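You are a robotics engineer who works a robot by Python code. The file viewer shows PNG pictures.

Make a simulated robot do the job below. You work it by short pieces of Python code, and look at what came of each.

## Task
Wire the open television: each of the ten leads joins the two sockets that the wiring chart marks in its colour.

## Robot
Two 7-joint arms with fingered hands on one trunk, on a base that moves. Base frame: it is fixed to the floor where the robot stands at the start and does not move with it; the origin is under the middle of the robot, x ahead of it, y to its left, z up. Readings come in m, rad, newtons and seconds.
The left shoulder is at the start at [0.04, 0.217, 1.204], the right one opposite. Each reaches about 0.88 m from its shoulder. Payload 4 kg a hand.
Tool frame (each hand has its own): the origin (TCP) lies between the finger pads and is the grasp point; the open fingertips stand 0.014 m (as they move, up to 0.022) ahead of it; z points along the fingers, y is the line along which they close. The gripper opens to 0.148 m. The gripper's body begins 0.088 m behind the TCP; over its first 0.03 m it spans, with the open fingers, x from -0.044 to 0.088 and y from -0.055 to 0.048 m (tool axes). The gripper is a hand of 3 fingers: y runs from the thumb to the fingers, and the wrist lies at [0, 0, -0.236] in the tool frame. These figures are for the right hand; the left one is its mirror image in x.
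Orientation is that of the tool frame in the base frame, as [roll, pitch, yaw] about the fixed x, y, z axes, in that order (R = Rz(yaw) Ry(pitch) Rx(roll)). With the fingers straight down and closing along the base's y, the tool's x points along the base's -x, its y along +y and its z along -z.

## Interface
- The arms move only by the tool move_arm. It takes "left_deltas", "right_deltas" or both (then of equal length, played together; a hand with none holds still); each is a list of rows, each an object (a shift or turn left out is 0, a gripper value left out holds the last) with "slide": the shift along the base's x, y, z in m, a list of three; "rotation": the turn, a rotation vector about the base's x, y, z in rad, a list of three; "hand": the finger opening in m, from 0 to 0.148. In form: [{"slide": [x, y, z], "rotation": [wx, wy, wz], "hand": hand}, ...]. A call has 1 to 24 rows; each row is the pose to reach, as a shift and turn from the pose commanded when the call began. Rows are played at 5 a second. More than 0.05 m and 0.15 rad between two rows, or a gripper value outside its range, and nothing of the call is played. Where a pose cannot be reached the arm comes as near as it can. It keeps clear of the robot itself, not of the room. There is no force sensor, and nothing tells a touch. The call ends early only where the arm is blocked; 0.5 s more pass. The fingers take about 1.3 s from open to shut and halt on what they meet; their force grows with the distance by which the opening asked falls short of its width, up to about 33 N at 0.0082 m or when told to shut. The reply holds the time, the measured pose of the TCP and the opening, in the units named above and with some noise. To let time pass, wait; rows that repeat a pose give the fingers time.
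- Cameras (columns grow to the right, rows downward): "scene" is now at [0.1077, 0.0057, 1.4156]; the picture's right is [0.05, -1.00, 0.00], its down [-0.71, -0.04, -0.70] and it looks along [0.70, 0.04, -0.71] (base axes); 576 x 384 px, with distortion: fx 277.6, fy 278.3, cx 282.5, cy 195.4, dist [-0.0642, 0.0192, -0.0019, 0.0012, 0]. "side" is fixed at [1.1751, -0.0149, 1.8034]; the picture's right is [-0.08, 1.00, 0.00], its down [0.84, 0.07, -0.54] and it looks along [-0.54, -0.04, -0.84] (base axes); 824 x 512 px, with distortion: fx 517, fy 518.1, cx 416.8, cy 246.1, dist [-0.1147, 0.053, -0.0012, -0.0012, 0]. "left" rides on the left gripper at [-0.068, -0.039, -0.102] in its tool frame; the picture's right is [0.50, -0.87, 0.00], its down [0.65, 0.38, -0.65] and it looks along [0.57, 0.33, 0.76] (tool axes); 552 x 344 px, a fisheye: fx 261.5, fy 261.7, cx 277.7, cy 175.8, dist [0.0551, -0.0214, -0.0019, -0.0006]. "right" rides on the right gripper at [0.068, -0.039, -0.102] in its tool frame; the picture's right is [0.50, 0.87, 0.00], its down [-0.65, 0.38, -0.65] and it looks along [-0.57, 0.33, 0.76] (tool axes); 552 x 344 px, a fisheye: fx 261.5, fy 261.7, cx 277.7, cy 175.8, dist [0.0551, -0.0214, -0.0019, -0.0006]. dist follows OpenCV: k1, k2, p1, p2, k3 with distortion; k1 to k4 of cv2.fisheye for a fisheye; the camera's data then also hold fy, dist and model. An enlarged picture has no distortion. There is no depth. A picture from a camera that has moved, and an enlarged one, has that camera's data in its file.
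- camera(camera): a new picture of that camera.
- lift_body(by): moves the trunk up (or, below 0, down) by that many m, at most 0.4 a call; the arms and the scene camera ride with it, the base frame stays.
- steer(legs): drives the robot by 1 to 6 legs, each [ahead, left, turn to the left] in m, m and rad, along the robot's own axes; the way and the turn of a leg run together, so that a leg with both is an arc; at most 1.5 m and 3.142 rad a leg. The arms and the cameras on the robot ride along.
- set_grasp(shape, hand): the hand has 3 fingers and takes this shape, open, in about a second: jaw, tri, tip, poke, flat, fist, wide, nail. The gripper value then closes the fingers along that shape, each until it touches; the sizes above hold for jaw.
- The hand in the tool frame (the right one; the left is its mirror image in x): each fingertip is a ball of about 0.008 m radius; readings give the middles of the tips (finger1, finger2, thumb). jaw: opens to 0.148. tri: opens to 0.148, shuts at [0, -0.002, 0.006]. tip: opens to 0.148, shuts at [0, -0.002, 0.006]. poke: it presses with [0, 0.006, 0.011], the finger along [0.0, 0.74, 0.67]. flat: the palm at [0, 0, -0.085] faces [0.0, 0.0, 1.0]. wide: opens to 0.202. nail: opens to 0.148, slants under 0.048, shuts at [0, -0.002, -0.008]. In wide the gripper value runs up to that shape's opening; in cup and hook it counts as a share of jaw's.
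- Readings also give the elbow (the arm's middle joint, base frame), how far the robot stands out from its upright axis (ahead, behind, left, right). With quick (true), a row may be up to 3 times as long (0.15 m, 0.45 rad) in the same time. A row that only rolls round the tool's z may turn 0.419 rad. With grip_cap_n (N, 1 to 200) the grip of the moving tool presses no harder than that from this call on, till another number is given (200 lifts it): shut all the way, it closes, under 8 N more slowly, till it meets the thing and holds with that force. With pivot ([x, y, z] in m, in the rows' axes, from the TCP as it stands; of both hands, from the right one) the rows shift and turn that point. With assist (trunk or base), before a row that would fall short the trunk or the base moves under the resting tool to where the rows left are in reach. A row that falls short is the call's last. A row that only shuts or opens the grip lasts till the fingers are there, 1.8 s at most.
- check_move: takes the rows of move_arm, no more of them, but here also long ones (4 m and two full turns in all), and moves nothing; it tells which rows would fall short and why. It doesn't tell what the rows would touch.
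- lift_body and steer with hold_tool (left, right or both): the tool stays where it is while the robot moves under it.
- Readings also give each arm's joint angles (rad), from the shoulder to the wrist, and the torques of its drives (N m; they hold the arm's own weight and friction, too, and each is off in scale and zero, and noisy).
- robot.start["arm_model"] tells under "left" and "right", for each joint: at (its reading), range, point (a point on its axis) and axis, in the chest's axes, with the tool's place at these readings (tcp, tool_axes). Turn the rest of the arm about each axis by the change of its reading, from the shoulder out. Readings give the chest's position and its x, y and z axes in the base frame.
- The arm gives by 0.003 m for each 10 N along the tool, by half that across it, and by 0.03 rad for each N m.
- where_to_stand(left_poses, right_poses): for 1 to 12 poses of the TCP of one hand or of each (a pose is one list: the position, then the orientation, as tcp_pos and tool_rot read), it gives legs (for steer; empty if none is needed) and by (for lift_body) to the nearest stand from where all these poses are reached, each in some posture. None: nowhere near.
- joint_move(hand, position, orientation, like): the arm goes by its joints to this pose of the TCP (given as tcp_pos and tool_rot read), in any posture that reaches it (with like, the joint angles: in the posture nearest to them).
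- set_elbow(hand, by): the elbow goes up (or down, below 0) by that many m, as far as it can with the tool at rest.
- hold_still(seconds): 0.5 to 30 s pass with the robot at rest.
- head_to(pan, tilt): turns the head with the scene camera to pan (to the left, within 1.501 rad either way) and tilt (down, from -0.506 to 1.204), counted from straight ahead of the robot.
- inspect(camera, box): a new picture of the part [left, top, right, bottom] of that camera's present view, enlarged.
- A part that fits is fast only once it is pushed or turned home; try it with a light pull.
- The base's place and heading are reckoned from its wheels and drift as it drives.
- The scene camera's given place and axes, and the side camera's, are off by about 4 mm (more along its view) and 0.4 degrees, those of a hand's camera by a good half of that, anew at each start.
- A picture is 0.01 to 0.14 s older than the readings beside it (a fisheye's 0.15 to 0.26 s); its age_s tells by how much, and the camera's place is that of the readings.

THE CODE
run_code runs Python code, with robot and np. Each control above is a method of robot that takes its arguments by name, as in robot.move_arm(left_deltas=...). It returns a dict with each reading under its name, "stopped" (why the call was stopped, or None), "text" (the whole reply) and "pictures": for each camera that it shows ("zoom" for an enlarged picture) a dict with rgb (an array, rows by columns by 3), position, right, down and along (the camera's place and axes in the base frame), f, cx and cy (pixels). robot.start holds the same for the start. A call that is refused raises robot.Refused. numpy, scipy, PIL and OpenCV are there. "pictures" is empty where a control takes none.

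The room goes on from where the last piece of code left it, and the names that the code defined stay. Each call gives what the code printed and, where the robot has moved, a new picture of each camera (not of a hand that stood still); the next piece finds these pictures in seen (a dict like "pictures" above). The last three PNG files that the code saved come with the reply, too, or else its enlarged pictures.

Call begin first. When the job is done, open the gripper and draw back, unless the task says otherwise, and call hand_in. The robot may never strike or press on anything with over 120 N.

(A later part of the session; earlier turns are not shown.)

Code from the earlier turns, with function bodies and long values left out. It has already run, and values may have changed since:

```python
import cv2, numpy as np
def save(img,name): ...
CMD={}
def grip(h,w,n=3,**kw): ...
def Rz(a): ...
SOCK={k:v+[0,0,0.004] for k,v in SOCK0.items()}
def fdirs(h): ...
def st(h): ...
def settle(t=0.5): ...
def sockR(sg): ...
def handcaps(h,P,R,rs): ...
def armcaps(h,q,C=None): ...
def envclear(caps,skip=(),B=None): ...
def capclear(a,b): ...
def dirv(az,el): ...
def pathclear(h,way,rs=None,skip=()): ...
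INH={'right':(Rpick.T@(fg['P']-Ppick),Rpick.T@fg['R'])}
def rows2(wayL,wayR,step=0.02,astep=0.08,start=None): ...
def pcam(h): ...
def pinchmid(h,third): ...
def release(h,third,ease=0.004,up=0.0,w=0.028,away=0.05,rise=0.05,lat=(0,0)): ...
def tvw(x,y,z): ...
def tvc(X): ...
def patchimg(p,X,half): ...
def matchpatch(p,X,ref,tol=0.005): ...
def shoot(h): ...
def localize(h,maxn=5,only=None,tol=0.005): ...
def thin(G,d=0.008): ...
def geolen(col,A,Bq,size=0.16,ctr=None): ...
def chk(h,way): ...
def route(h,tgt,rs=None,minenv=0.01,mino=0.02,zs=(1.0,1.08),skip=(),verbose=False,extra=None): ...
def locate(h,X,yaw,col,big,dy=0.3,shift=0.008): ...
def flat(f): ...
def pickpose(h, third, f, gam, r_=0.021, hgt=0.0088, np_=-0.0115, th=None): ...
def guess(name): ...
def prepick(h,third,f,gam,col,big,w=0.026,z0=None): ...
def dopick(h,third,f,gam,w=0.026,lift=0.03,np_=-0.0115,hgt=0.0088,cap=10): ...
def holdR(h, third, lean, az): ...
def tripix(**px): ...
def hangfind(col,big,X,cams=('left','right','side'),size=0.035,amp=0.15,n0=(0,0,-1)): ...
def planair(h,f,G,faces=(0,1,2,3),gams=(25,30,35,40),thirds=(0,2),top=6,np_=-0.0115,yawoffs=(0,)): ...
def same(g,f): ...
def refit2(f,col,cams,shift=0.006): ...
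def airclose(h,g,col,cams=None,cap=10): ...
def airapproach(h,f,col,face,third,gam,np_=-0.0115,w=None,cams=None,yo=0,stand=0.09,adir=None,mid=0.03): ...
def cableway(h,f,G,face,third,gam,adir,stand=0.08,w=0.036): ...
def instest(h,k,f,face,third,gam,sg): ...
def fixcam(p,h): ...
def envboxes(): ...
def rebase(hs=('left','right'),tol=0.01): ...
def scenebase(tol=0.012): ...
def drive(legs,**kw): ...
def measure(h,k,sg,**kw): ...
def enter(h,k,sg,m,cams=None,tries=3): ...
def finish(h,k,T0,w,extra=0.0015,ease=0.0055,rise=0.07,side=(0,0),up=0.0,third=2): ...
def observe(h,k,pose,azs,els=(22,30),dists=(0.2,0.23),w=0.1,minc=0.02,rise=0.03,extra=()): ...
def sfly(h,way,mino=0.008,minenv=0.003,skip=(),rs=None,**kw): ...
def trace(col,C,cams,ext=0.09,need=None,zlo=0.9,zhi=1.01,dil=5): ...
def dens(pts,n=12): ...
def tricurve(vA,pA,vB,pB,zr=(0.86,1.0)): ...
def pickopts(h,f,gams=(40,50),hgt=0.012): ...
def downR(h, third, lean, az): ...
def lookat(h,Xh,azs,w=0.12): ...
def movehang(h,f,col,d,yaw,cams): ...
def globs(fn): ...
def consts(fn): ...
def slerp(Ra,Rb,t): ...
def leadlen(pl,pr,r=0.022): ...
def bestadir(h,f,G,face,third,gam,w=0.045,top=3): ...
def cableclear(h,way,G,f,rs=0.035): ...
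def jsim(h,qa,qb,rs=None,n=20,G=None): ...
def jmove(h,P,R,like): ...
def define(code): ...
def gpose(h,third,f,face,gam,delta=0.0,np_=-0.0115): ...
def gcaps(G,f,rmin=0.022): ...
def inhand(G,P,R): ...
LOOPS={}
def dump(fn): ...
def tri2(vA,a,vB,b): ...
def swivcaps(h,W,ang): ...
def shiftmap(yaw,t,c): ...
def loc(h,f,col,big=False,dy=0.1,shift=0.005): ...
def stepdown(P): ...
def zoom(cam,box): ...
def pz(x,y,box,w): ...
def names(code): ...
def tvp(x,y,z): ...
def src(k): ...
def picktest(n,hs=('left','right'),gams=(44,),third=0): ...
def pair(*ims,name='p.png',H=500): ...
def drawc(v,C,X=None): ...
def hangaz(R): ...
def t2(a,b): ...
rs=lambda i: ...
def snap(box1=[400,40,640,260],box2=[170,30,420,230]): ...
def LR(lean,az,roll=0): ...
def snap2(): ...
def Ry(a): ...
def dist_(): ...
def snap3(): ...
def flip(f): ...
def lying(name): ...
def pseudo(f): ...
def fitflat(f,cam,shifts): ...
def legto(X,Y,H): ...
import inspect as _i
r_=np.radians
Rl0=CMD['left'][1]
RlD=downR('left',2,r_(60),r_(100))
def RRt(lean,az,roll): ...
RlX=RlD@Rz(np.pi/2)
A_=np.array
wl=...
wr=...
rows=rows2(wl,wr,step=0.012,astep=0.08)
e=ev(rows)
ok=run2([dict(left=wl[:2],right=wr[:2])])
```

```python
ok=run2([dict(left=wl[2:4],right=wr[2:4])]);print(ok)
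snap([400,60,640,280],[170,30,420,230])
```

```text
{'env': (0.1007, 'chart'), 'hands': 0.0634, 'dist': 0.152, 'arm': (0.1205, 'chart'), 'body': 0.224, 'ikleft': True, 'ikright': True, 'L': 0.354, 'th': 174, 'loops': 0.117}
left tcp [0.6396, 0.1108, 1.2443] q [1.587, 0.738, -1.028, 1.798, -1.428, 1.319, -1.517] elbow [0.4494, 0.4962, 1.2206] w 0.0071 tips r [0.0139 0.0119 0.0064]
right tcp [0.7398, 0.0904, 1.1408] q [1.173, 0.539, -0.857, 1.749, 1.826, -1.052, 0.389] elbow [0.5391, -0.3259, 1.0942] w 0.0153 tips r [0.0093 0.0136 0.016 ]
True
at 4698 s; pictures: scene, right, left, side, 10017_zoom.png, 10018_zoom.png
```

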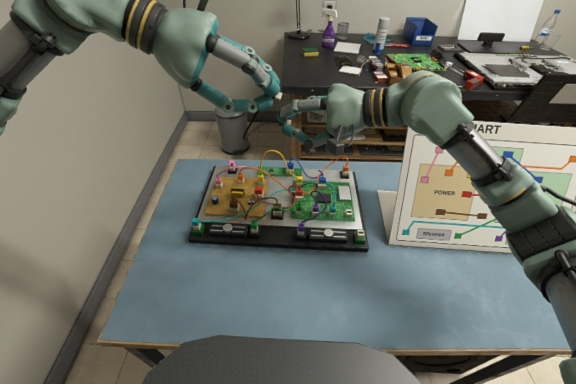

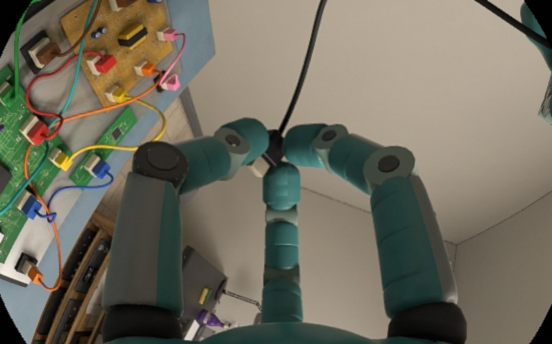

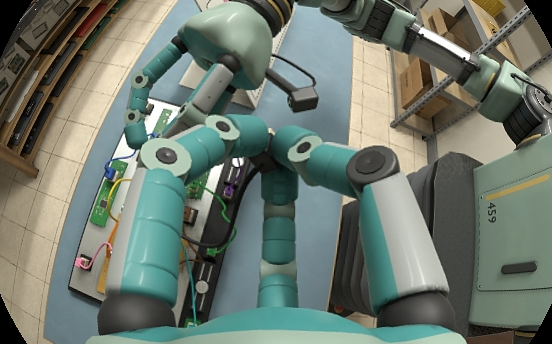

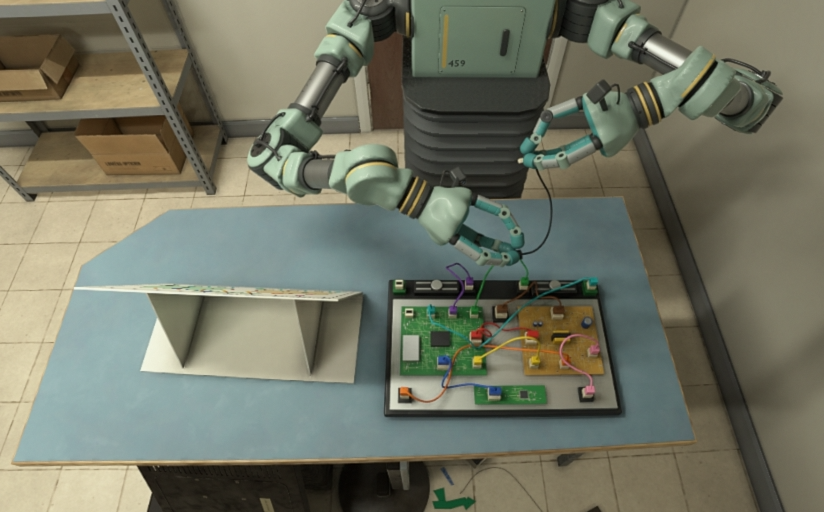

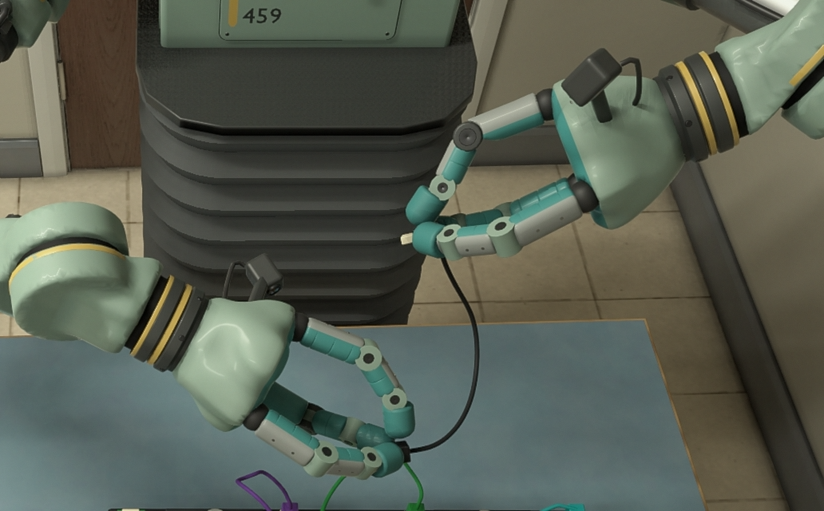

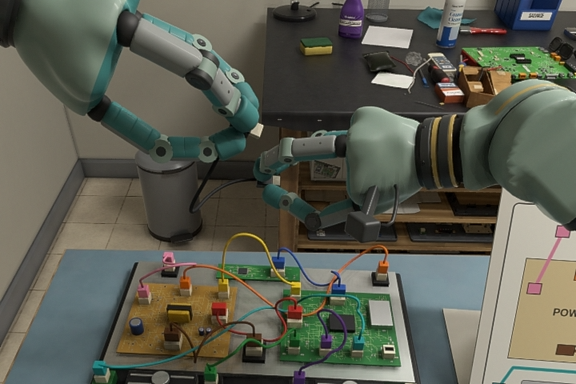

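```python
wr[4]=(A_([0.693,0.118,1.113]),RRt(72,-112,180))
ok=run2([dict(left=wl[4:],right=wr[4:])]);print(ok)
snap([400,60,640,280],[170,30,420,230])
```

```text
{'env': (0.127, 'chart'), 'hands': 0.0607, 'dist': 0.17, 'arm': (0.1263, 'table'), 'body': 0.224, 'ikleft': True, 'ikright': True, 'L': 0.364, 'th': 176, 'loops': 0.108}
left tcp [0.6895, 0.1099, 1.2784] q [1.693, 0.637, -1.093, 1.525, -1.384, 1.415, -0.899] elbow [0.4684, 0.4682, 1.2529] w 0.0071 tips r [0.0139 0.0119 0.0064]
right tcp [0.6933, 0.1179, 1.1127] q [1.044, 0.518, -0.88, 2.035, 1.347, -1.019, 1.52] elbow [0.5254, -0.3193, 1.0525] w 0.0153 tips r [0.0093 0.0136 0.016 ]
True
at 4701 s; pictures: scene, right, left, side, 10023_zoom.png, 10024_zoom.png
```

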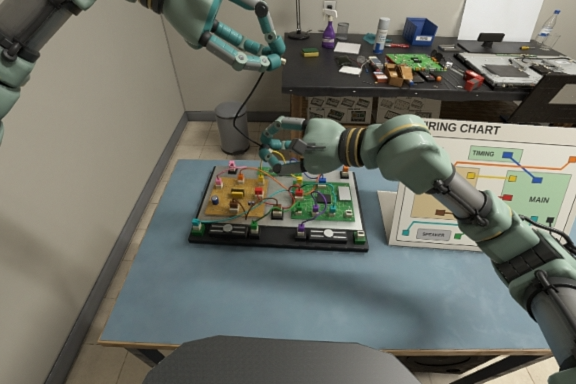

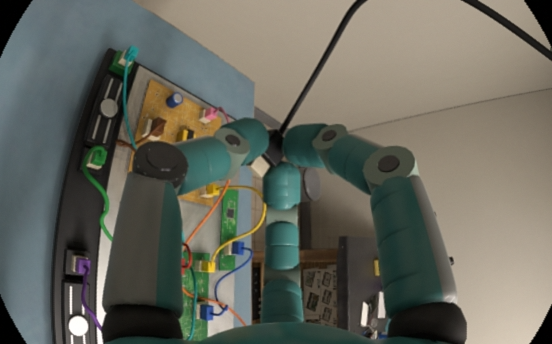

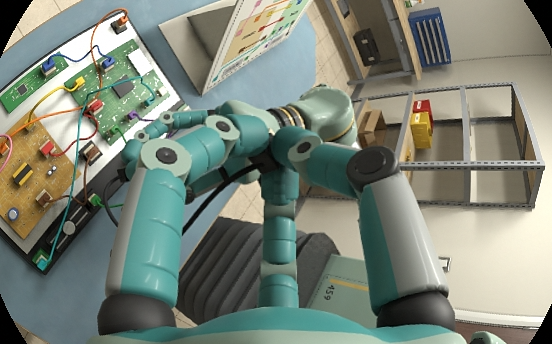

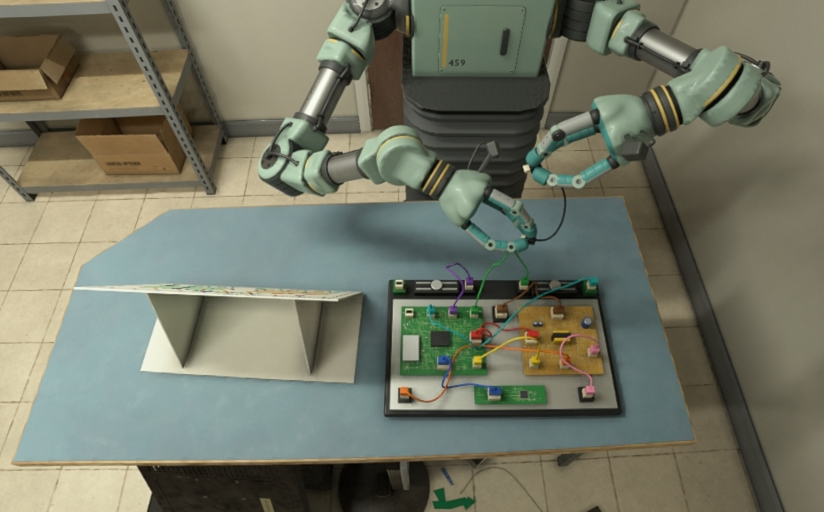

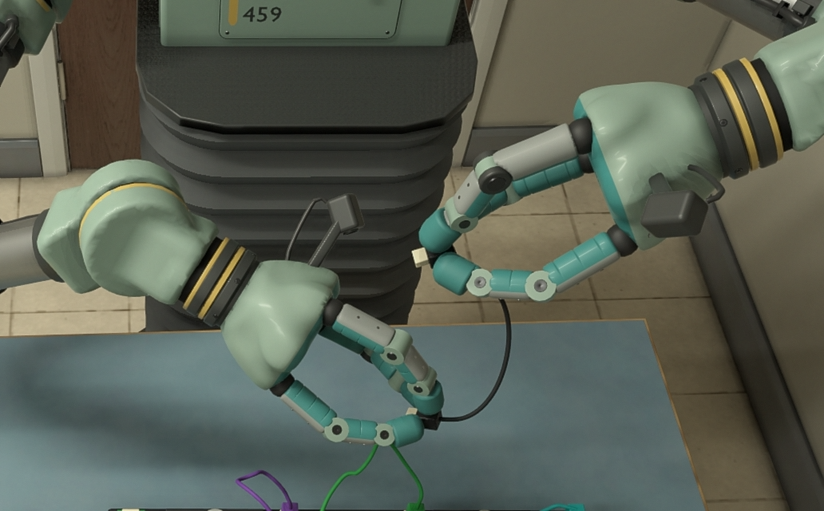

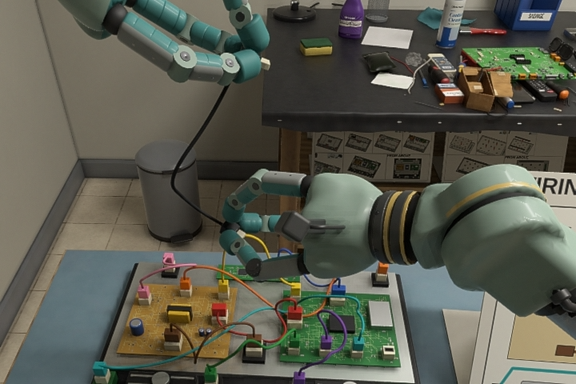

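```python
print({k:np.array(v)[:,2].max().round(3) for k,v in LOOPS.items()})
ok=run2([dict(left=[(A_([0.69,0.11,1.30]),RlD)],right=[(A_([0.69,0.128,1.112]),CMD['right'][1])])],step=0.008);print(ok)
if ok:
    grip('right',0.06,n=4,grip_cap_n=10);INH.pop('right',None);GAP.pop('right',None);settle(0.6)
    Pc,Rc=CMD['right'];hz=-np.r_[Rc[:2,2],0];hz/=np.linalg.norm(hz)
    way=[(Pc+hz*0.04,Rc),(Pc+hz*0.10+[0,0,0.01],RRt(62,-112,180))]
    print(pathclear('right',way),lclear('right',way))
    sfly('right',way,step=0.012);settle(2.5);st('right')
snap([420,100,660,320],[170,30,420,230])
```

```text
{'green': np.float64(0.98), 'purple': np.float64(0.981), 'brown': np.float64(0.94), 'red': np.float64(0.93), 'yellow': np.float64(0.998), 'blue': np.float64(0.931), 'orange': np.float64(0.938), 'teal': np.float64(0.936), 'pink': np.float64(0.958)}
{'env': (0.1759, 'plug_brown2'), 'hands': 0.0908, 'dist': 0.192, 'arm': (0.1185, 'table'), 'body': 0.218, 'ikleft': True, 'ikright': True, 'L': 0.38, 'th': 175, 'loops': 0.108}
left tcp [0.6896, 0.1114, 1.2986] q [1.735, 0.62, -1.091, 1.48, -1.381, 1.452, -0.909] elbow [0.4707, 0.4623, 1.2634] w 0.008 tips r [0.0136 0.0122 0.0064]
right tcp [0.6891, 0.1288, 1.1121] q [1.044, 0.492, -0.888, 2.039, 1.316, -1.031, 1.55] elbow [0.5291, -0.3127, 1.0502] w 0.0153 tips r [0.0093 0.0136 0.016 ]
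True
{'ik': True, 'env': (0.1624, 'chart'), 'other': 0.0876, 'arm': (0.1192, 'table'), 'q': array([ 1.16,  0.76, -0.9 ,  2.19,  1.62, -1.16,  1.61])} 0.099
right tcp [0.6506, 0.0353, 1.1224] q [1.171, 0.768, -0.906, 2.21, 1.609, -1.155, 1.621] elbow [0.5032, -0.3993, 1.1101] w 0.0594 tips r [0.0369 0.0379 0.0386]
at 4712 s; pictures: scene, right, left, side, 10034_zoom.png, 10035_zoom.png
```

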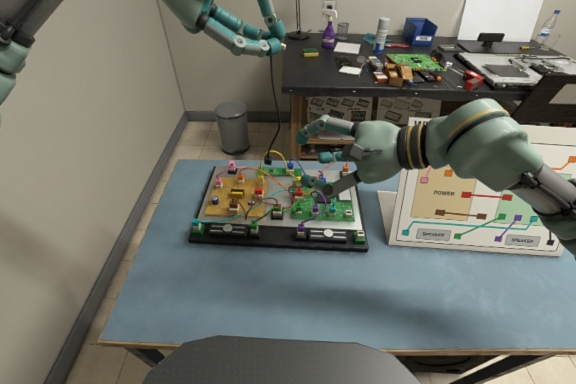

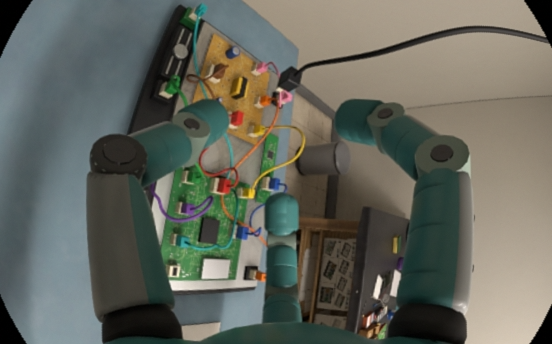

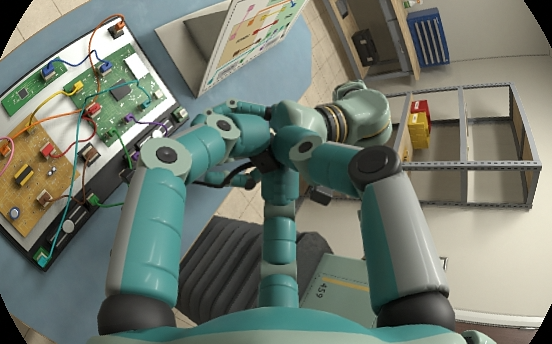

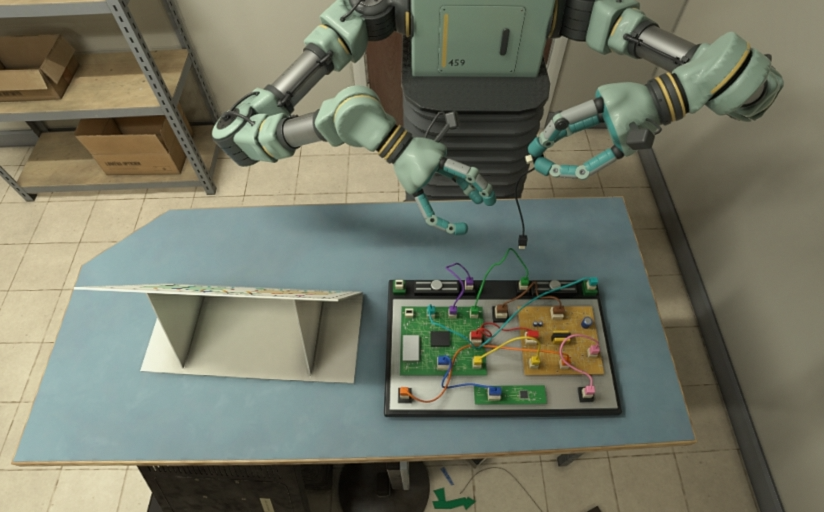

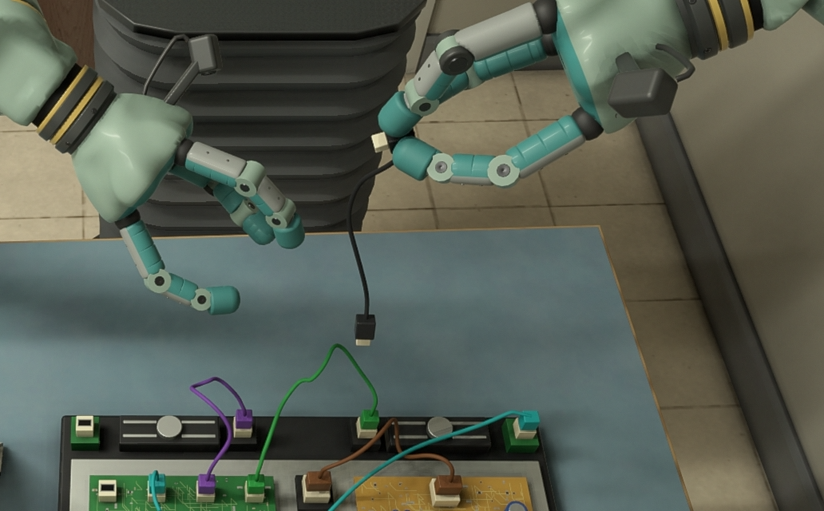

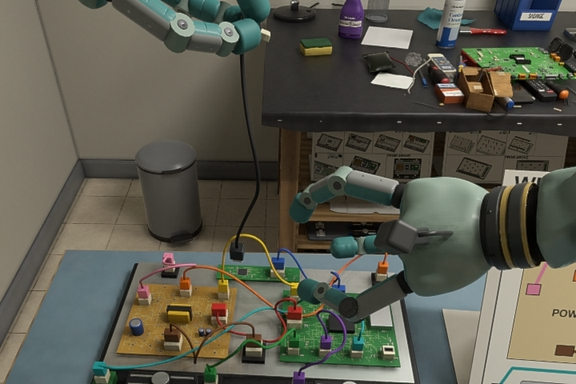

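```python
X0=np.array(tripix(side=(522,242),scene=(268,159),right=(289,79)))
fA=findhang('black',X0,amp=0.5)
vS=zoom('side',[470,150,590,270]);vC=zoom('scene',[205,45,335,175])
print(type(vS))
```

```text
tri [0.6868 0.1216 1.0824] [1.8 1.7 1.7]
('right', 'side', 'scene')
P [0.6883 0.1222 1.0749] n [ 0.3025  0.054  -0.9516] w [-0.0085  0.9985  0.054 ] inl 226/259 rms 0.053 [ 0.4812  0.7404 -0.3452 -0.979  -0.7897  0.1776  0.4962  0.0479  0.1708]
<class 'dict'>
at 4712 s; pictures: ov.png
```

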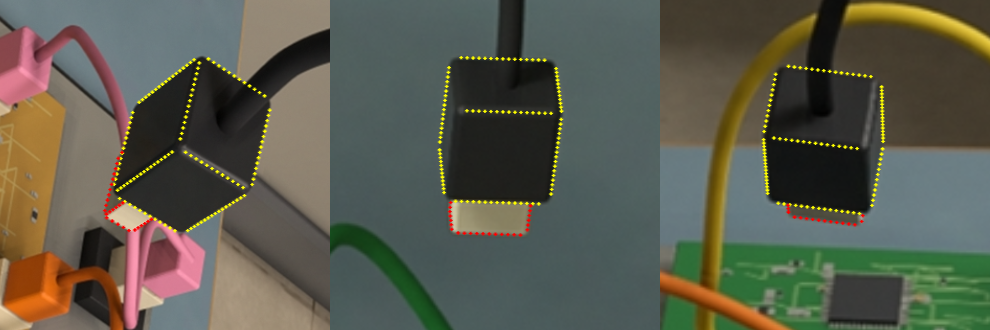

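```python
im=pair(vS['rgb'],vC['rgb'],H=600);print(vS['rgb'].shape,vC['rgb'].shape)
try: print(im.shape)
except Exception as e: print(e)
save(im,'p.png') if False else None
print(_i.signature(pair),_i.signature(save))
```

```text
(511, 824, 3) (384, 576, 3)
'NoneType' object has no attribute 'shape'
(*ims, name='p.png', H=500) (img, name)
at 4712 s; pictures: p.png
```

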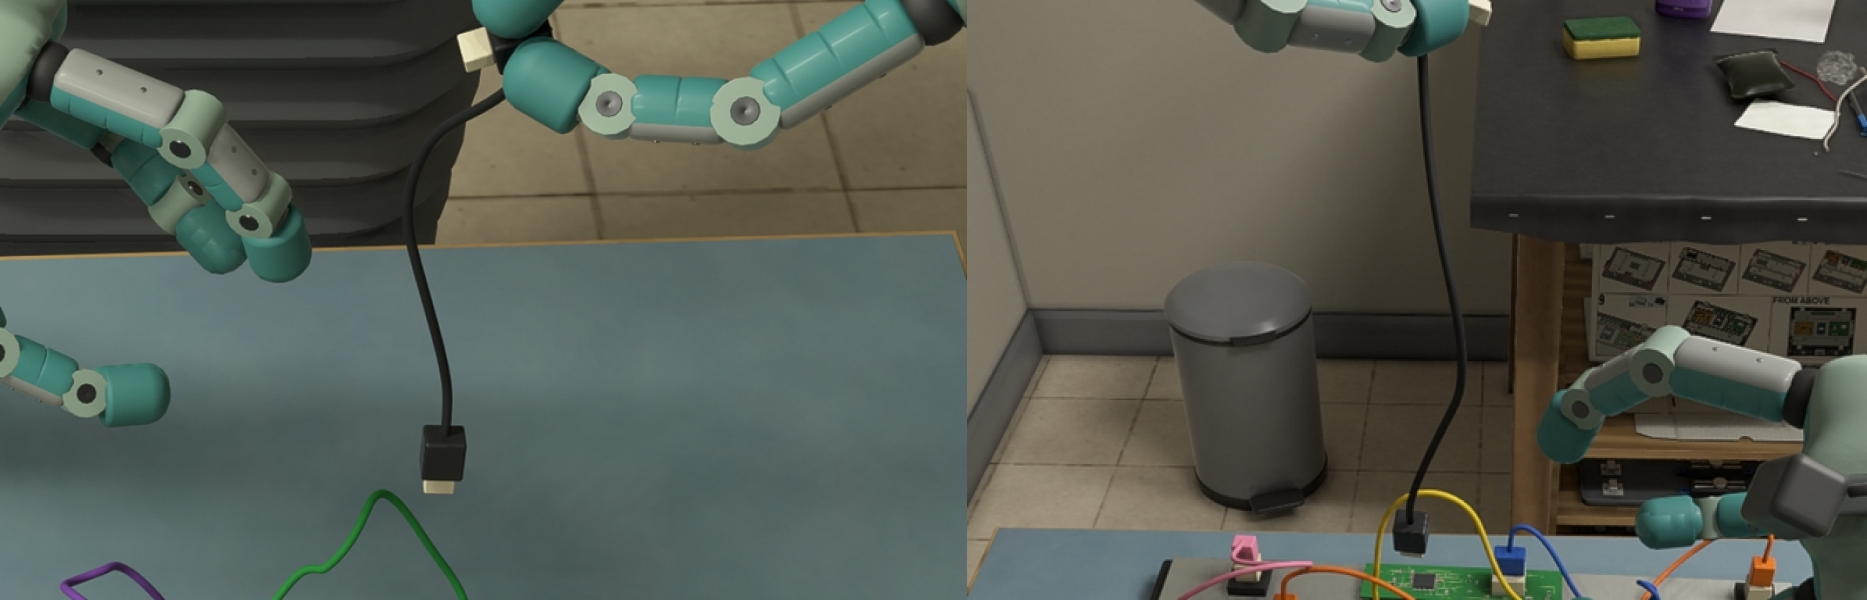

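```python
pa=np.array([(445,432),(447,390),(435,330),(415,265),(408,210),(420,160),(450,125),(503,95)])/1.1742
pb=(np.array([(1411,518),(1418,485),(1440,435),(1460,385),(1457,325),(1440,240),(1428,160),(1422,58)])-[967,0])/1.5625
GA=tricurve2(vS,pa,vC,pb);print(GA.round(3))
gtable('right',fA,GA,gams=(16,20,24,28),thirds=(2,))
o3=plan2('right',fA,GA,'black1',4,gams=(16,20,24,28),thirds=(0,2))
```

```text
length 0.198 [(17, 21, 1088), (9, 18, 1108), (3, 11, 1129), (0, 4, 1149), (-7, -1, 1168), (-13, -1, 1188), (-10, 2, 1209), (0, 6, 1229), (9, 10, 1249), (24, 8, 1266)]
[[0.681 0.124 1.089]
 [0.673 0.12  1.109]
 [0.668 0.113 1.129]
 [0.666 0.105 1.15 ]
 [0.658 0.099 1.169]
 [0.652 0.099 1.188]
 [0.655 0.103 1.21 ]
 [0.664 0.107 1.23 ]
 [0.674 0.112 1.249]
 [0.689 0.112 1.267]]
face 0 third 2 az   81   g16 cab  3.2 oth -40.3 gap 2  g20 cab 11.8 oth -34.2 gap 2  g24 cab 20.4 oth -27.9 gap 2  g28 cab 20.0 oth -22.7 gap 2
face 1 third 2 az    1   g16 cab -37.4 oth -61.9 gap 2  g20 cab -28.2 oth -56.3 gap 2  g24 cab -16.8 oth -40.1 gap 2  g28 cab -4.9 oth -25.8 gap 2
face 2 third 2 az  -80   g16 cab -24.7 oth 26.0 gap 2  g20 cab -17.6 oth 37.2 gap 2  g24 cab -10.3 oth 48.7 gap 2  g28 cab -2.8 oth 59.0 gap 2
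face 3 third 2 az  177   g16 cab -5.0 oth 33.8 gap 2  g20 cab  2.0 oth 47.9 gap 2  g24 cab  9.2 oth 62.3 gap 2  g28 cab 16.5 oth 76.7 gap 2
{'cable': 12, 'ik2': 6, 'ik': 3}
at 4712 s; pictures: none, as the robot has not moved
```

```python
def sols(h,P,R,n=4):
    S=[q for q in iksols(h,P,R,False) if (q[5]<0)==(h=='right')]
    for q in S[:n]: print('    ',q.round(2),'mg %.2f'%margin(h,q),'elbow',elbowz(h,q).round(2),envclear(armcaps(h,q)))
fs=dict(P=SOCK['black1'],R=sockR(1),D=fA['D'])
for third in (2,0):
    P,R=gpose('right',third,fA,3,r_(24),0);print('third',third,'grasp');sols('right',P,R,2)
    for azw in (4,184):
      faceI=min(range(4),key=lambda fc:-(gpose('right',2,fs,fc,0)[1]@fdirs('right')[2])@dirv(np.radians(azw),0))
      for gm in (12,18,24):
        Pi,Ri=gpose('right',third,fs,faceI,r_(gm),0);hc=handcaps('right',Pi,Ri,[0.0135 if i!=third else 0.0064 for i in range(3)])
        print(' ins az',azw,'g',gm,envclear(hc,skip=('black1',)),'loops %.3f'%capclear(hc,loopcaps()));sols('right',Pi,Ri,1)
```

```text
third 2 grasp
     [ 2.    0.06 -1.84  1.91  1.71 -1.71  2.53] mg 0.47 elbow [ 0.55 -0.15  1.35] (0.2787, 'chart')
     [ 1.69  0.1  -1.5   1.91  1.79 -2.23  2.62] mg 0.38 elbow [ 0.58 -0.16  1.25] (0.1993, 'chart')
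 ins az 4 g 12 (0.0021, 'plug_teal1') loops 0.005
     [ 1.44  0.3  -1.49  1.    2.29 -2.1  -1.72] mg 0.57 elbow [ 0.58 -0.24  1.16] (0.0381, 'chart')
 ins az 4 g 18 (0.0026, 'plug_teal1') loops 0.005
     [ 1.45  0.21 -1.53  0.77  2.42 -2.2  -1.79] mg 0.44 elbow [ 0.58 -0.2   1.16] (0.03, 'chart')
 ins az 4 g 24 (0.0029, 'plug_teal1') loops 0.004
     [ 1.45  0.05 -1.56  0.37  2.54 -2.36 -1.92] mg 0.32 elbow [ 0.58 -0.14  1.16] (0.0298, 'chart')
 ins az 184 g 12 (0.0021, 'plug_teal1') loops 0.003
     [ 1.28  0.53 -1.32  1.67  1.78 -1.95  1.72] mg 0.85 elbow [ 0.55 -0.32  1.11] (0.1048, 'chart')
 ins az 184 g 18 (0.0026, 'plug_teal1') loops 0.004
     [ 1.55  0.56 -1.76  1.77  1.65 -1.53  1.74] mg 0.74 elbow [ 0.56 -0.33  1.19] (0.1207, 'chart')
 ins az 184 g 24 (0.0029, 'plug_teal1') loops 0.004
     [ 1.02  0.51 -1.02  1.86  1.52 -2.15  1.8 ] mg 0.65 elbow [ 0.52 -0.32  1.04] (0.1102, 'table')
third 0 grasp
     [ 2.09  0.04 -1.93  1.91  1.7  -1.57  0.42] mg 0.44 elbow [ 0.54 -0.14  1.37] (0.3049, 'chart')
     [ 1.56  0.08 -1.36  1.91  1.85 -2.47  0.59] mg 0.39 elbow [ 0.58 -0.15  1.2 ] (0.1755, 'chart')
 ins az 4 g 12 (0.0021, 'plug_teal1') loops 0.005
     [ 1.54  0.3  -1.74  1.    2.39 -1.91  2.35] mg 0.47 elbow [ 0.58 -0.24  1.19] (0.0388, 'chart')
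 ins az 4 g 18 (0.0026, 'plug_teal1') loops 0.005
     [ 1.45  0.21 -1.52  0.77  2.42 -2.2   2.4 ] mg 0.44 elbow [ 0.58 -0.2   1.16] (0.0299, 'chart')
 ins az 4 g 24 (0.0029, 'plug_teal1') loops 0.004
     [ 1.36  0.02 -1.    0.37  2.15 -2.59  2.43] mg 0.27 elbow [ 0.58 -0.14  1.14] (0.0301, 'chart')
 ins az 184 g 12 (0.0021, 'plug_teal1') loops 0.003
     [ 1.36  0.54 -1.44  1.67  1.79 -1.84 -0.39] mg 0.85 elbow [ 0.55 -0.32  1.14] (0.1054, 'chart')
 ins az 184 g 18 (0.0026, 'plug_teal1') loops 0.004
     [ 1.23  0.55 -1.29  1.77  1.65 -1.94 -0.32] mg 0.74 elbow [ 0.54 -0.33  1.1 ] (0.1188, 'chart')
 ins az 184 g 24 (0.0029, 'plug_teal1') loops 0.004
     [ 1.09  0.54 -1.14  1.86  1.52 -2.05 -0.29] mg 0.65 elbow [ 0.53 -0.33  1.06] (0.1309, 'chart')
at 4712 s; pictures: none, as the robot has not moved
```

```python
dA=mkd('right',fA,GA,3,2,25);print(dA['gap'],tvc(dA['so'][0]))
ok=tostand('right',dA,fA,GA);print(ok)
```

```text
2 [ -47.4909   24.5626 1068.537 ]
1 lead 0.015 loops 0.066 True (0.1366, 'plug_green2') 0.1076 (0.1717, 'chartbk') True
right tcp [0.6161, 0.1228, 1.0674] q [1.85, 0.028, -1.684, 2.107, 1.84, -2.122, 2.897] elbow [0.5688, -0.1356, 1.3009] w 0.0372 tips r [0.0279 0.0275 0.0287]
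True
at 4717 s; pictures: scene, right, side
```

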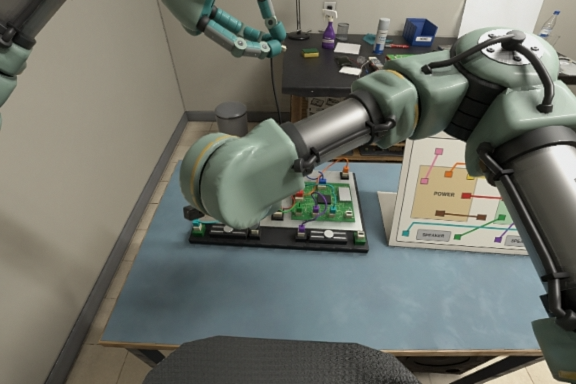

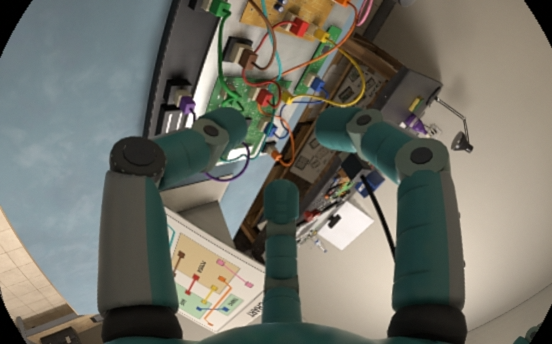

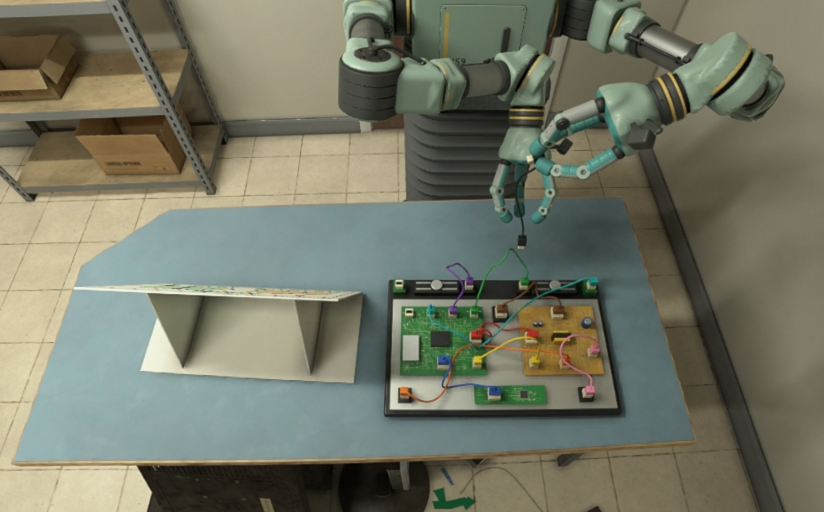

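```python
cams=('right','side')
gA=homein('right',fA,'black',2,3,r_(25),0,cams,pre=tuple(dA['pre']),np_=-0.012);st('right')
```

```text
P [0.6881 0.1199 1.0753] n [ 0.2914  0.0455 -0.9555] w [-0.0028  0.9989  0.0467] inl 137/182 rms 0.050 [ 0.2 -0.2 -0.1 -0.2  0.2  0.1]
P [0.6877 0.1207 1.0745] n [ 0.2928  0.0487 -0.9549] w [-0.008   0.9988  0.0484] inl 139/182 rms 0.051 [ 0.4  0.4 -0.1 -0.4 -0.4  0.1]
err tool mm [-0.   0.1 -0.3] rot 0.4
right tcp [0.6762, 0.1197, 1.0862] q [1.775, 0.103, -1.581, 1.929, 1.782, -2.115, 2.613] elbow [0.5771, -0.1645, 1.2722] w 0.0372 tips r [0.0279 0.0275 0.0287]
at 4723 s; pictures: scene, right, side, ov.png
```

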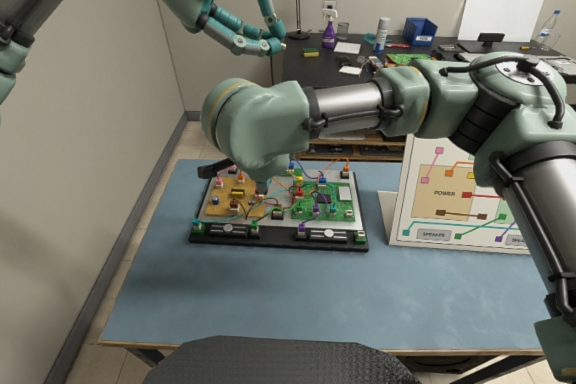

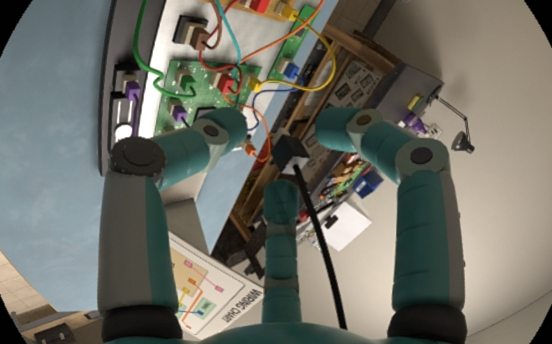

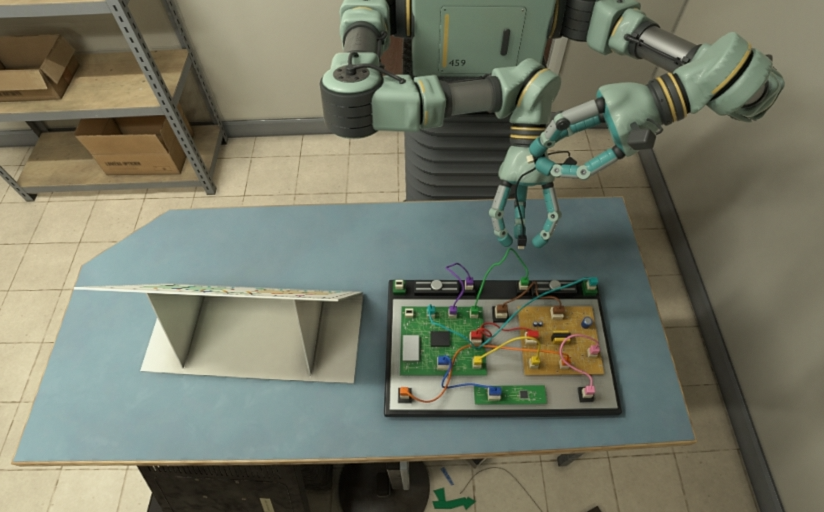

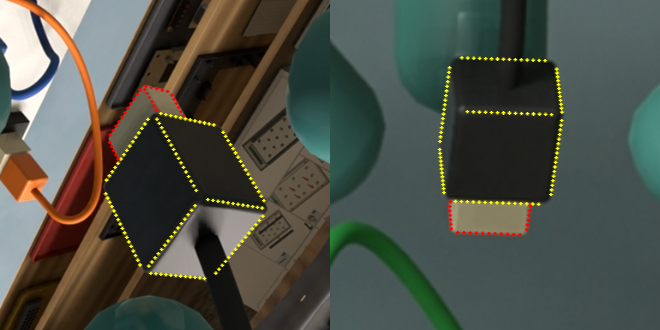

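```python
gg=airclose('right',gA,'black',cams=cams);GAP['right']=2;THIRD['right']=2;st('right');print(tipsin('right'))
```

```text
0.0057
P [0.6901 0.1204 1.0787] n [ 0.3806  0.0194 -0.9245] w [-0.0196  0.9997  0.013 ] inl 71/96 rms 0.056 [ 0.2948  0.3194  0.1323 -0.2276 -0.3239  0.0254]
z in plug [-0.33  0.01  0.94] tips [[5.1, 10.2, -9.0], [5.2, -12.1, -8.9], [12.6, -0.5, -8.4]]
right tcp [0.6761, 0.1197, 1.0862] q [1.775, 0.103, -1.581, 1.93, 1.782, -2.115, 2.613] elbow [0.5771, -0.1645, 1.2722] w 0.0057 tips r [0.0114 0.0121 0.0034]
[[  5.1  10.2  -9. ]
 [  5.2 -12.1  -8.9]
 [ 12.6  -0.5  -8.4]]
at 4726 s; pictures: scene, right, side, ov.png
```

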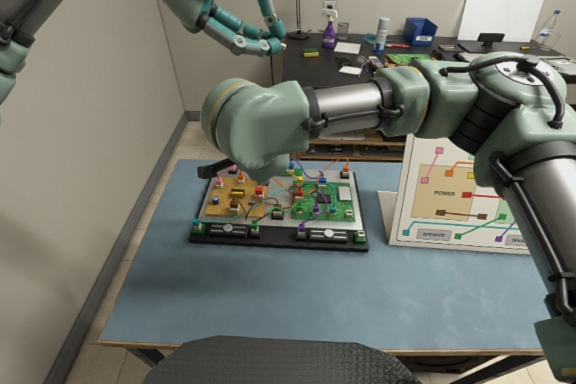

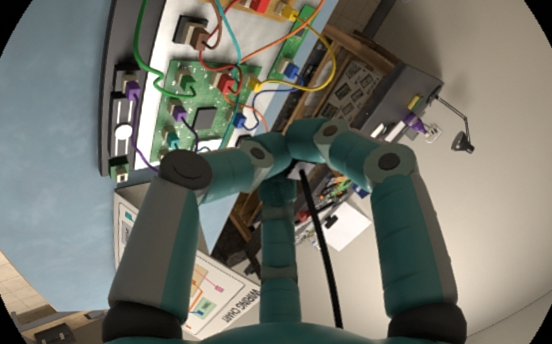

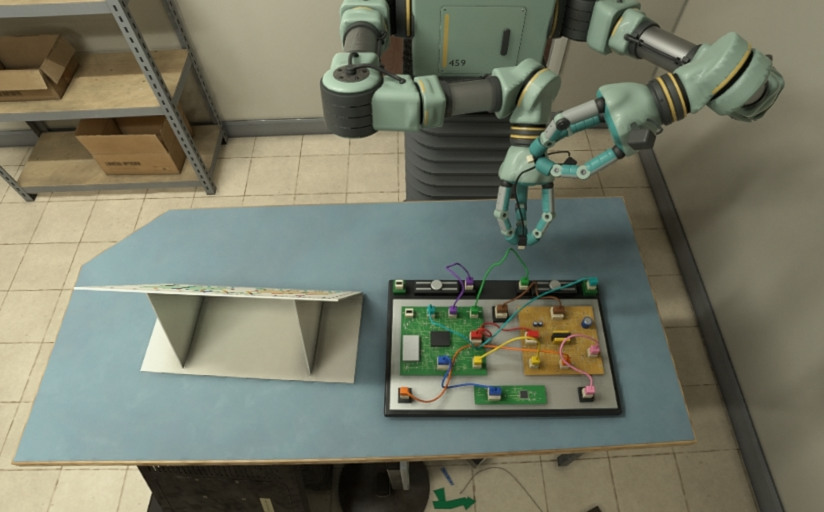

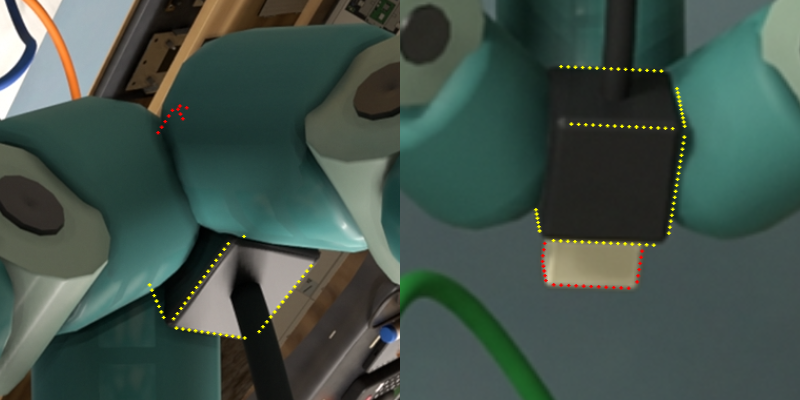

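```python
g2=regrasp('right',gA,'black',2,3,24,cams,np_=-0.013,deep=0.003)
```

```text
P [0.6894 0.1164 1.0748] n [ 0.2983  0.0259 -0.9541] w [0.0037 0.9996 0.0283] inl 140/186 rms 0.051 [ 0.4  0.  -0.1 -0.4 -0.   0.1]
err tool mm [-3.6  2.9  1.1] rot 1.3
P [0.6906 0.1167 1.0762] n [ 0.2983  0.0297 -0.954 ] w [0.0008 0.9995 0.0313] inl 136/185 rms 0.057 [ 0.6  0.5 -0.2 -0.6 -0.5  0.2]
err tool mm [-0.2  0.5  0. ] rot 1.2
0.01
P [0.6914 0.1183 1.0766] n [ 0.3978  0.1124 -0.9105] w [-0.0171  0.9932  0.1151] inl 73/104 rms 0.065 [ 0.5095  0.5825 -0.155  -0.5215 -0.5401  0.1624]
z in plug [-0.3  -0.06  0.95] tips [[-3.5, 10.9, -8.7], [-2.4, -9.7, -9.3], [9.1, 0.0, -6.0]]
right tcp [0.6833, 0.1178, 1.0862] q [1.77, 0.117, -1.569, 1.92, 1.78, -2.103, 2.583] elbow [0.5773, -0.1653, 1.2751] w 0.0093 tips r [0.0126 0.0109 0.0068]
[[-3.5 10.9 -8.7]
 [-2.4 -9.7 -9.3]
 [ 9.1  0.  -6. ]]
at 4737 s; pictures: scene, right, side, ov.png
```

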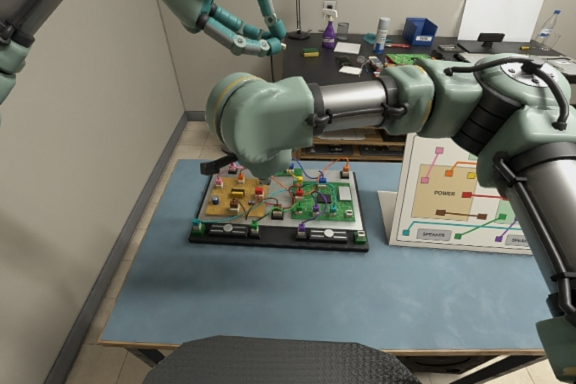

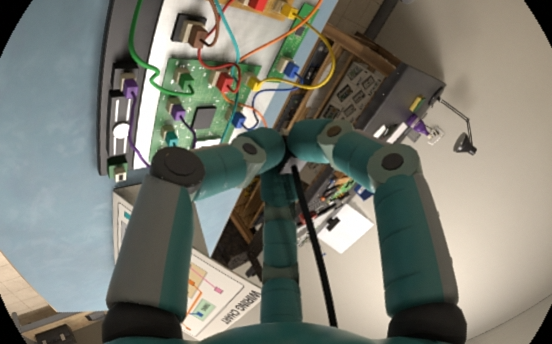

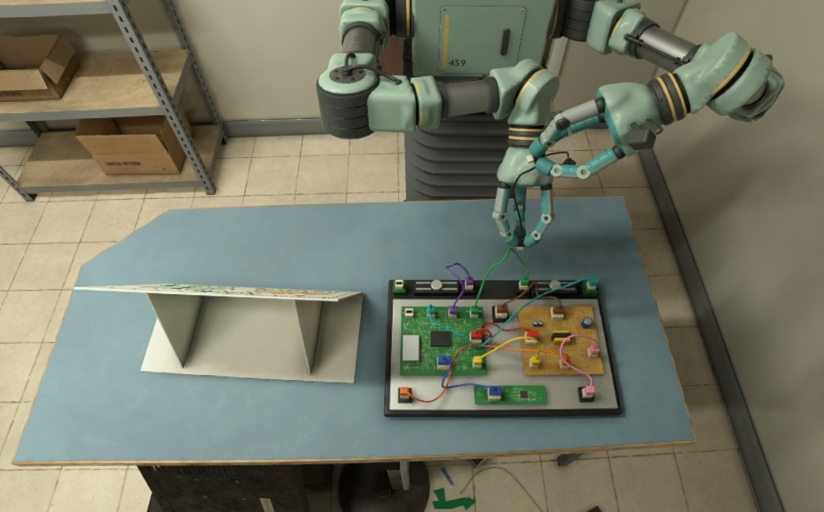

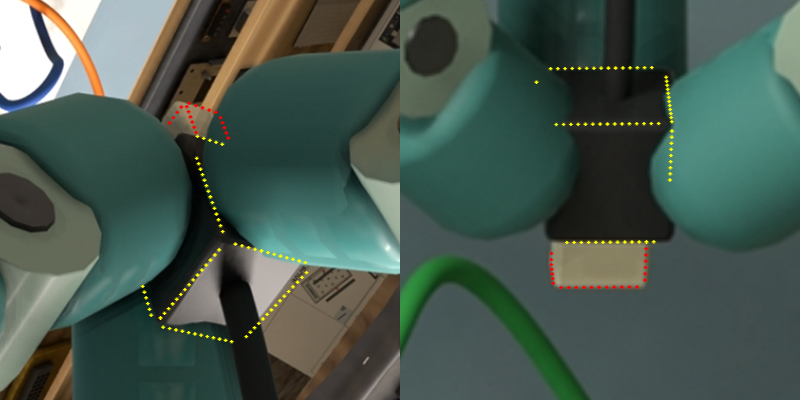

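```python
g3=regrasp('right',g2,'black',2,3,24,cams,np_=-0.0155,deep=0.002)
```

```text
P [0.6924 0.1143 1.075 ] n [ 0.309   0.017  -0.9509] w [0.0034 0.9998 0.0189] inl 139/184 rms 0.055 [ 0.7  0.1 -0.2 -0.7 -0.1  0.2]
err tool mm [-2.8  2.1  3. ] rot 1.0
P [0.6926 0.114  1.0755] n [ 0.3091  0.0194 -0.9508] w [-0.0012  0.9998  0.02  ] inl 140/180 rms 0.054 [ 0.6 -0.1 -0.3 -0.6  0.1  0.3]
err tool mm [-0.4 -0.6  0.2] rot 1.0
0.0067
P [0.6951 0.1148 1.0785] n [ 0.3717  0.0325 -0.9278] w [0.001  0.9994 0.0354] inl 58/84 rms 0.063 [ 0.6425  0.9327 -0.0455 -0.5658 -0.9034  0.1572]
z in plug [-0.33 -0.01  0.94] tips [[5.3, 8.2, -11.9], [2.8, -13.1, -13.6], [12.0, -2.0, -11.4]]
right tcp [0.6812, 0.1134, 1.0905] q [1.791, 0.112, -1.581, 1.911, 1.805, -2.11, 2.587] elbow [0.5769, -0.1657, 1.2821] w 0.0064 tips r [0.0104 0.0121 0.0046]
[[  5.3   8.2 -11.9]
 [  2.8 -13.1 -13.6]
 [ 12.   -2.  -11.4]]
at 4748 s; pictures: scene, side, ov.png
```

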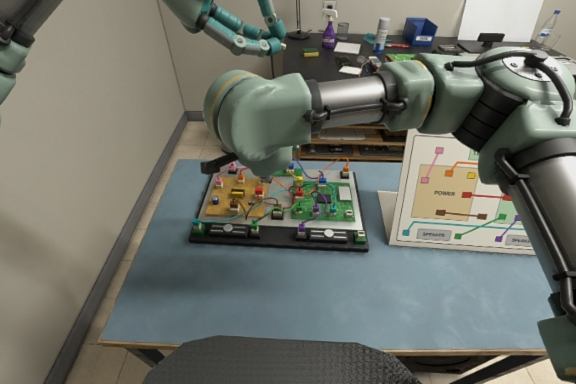

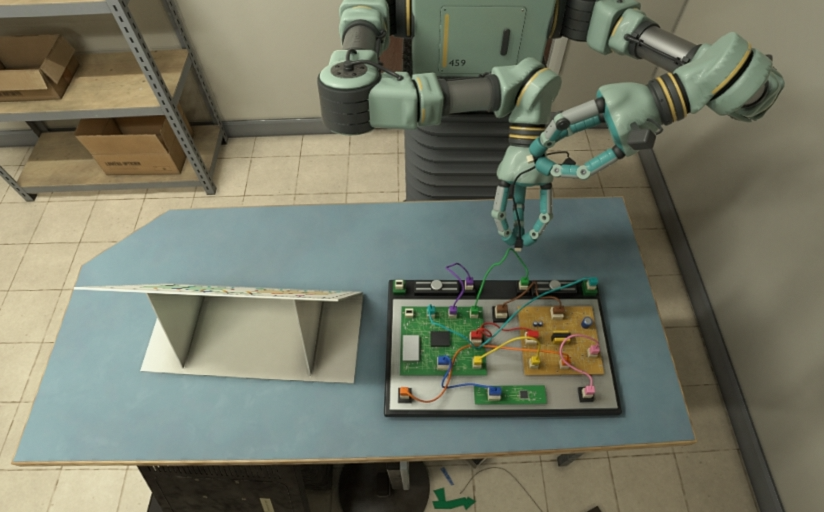

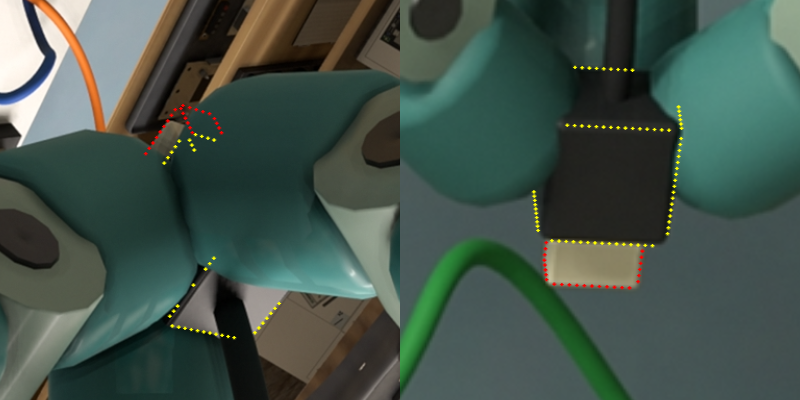

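```python
g4=regrasp('right',g3,'black',2,3,24,cams,np_=-0.015,deep=0.0035)
```

```text
P [0.6904 0.1135 1.0754] n [ 0.2941  0.0171 -0.9556] w [0.0037 0.9998 0.019 ] inl 140/184 rms 0.056 [ 0.7 -0.1 -0.3 -0.7  0.1  0.3]
err tool mm [-0.6 -0.6  0.3] rot 1.1
0.0118
P [0.6908 0.1141 1.0756] n [ 0.3855  0.0301 -0.9222] w [-0.0584  0.9983  0.0082] inl 84/115 rms 0.055 [ 0.5701  0.0207 -0.2539 -0.583   0.0005  0.2534]
z in plug [-0.33 -0.03  0.94] tips [[-4.8, 14.4, -15.2], [-3.0, -10.6, -14.6], [13.4, 1.8, -8.7]]
right tcp [0.6805, 0.1148, 1.0894] q [1.794, 0.108, -1.593, 1.922, 1.794, -2.114, 2.594] elbow [0.5773, -0.1652, 1.2805] w 0.0119 tips r [0.0154 0.0134 0.0112]
[[ -4.8  14.4 -15.2]
 [ -3.  -10.6 -14.6]
 [ 13.4   1.8  -8.7]]
at 4758 s; pictures: scene, right, side, ov.png
```

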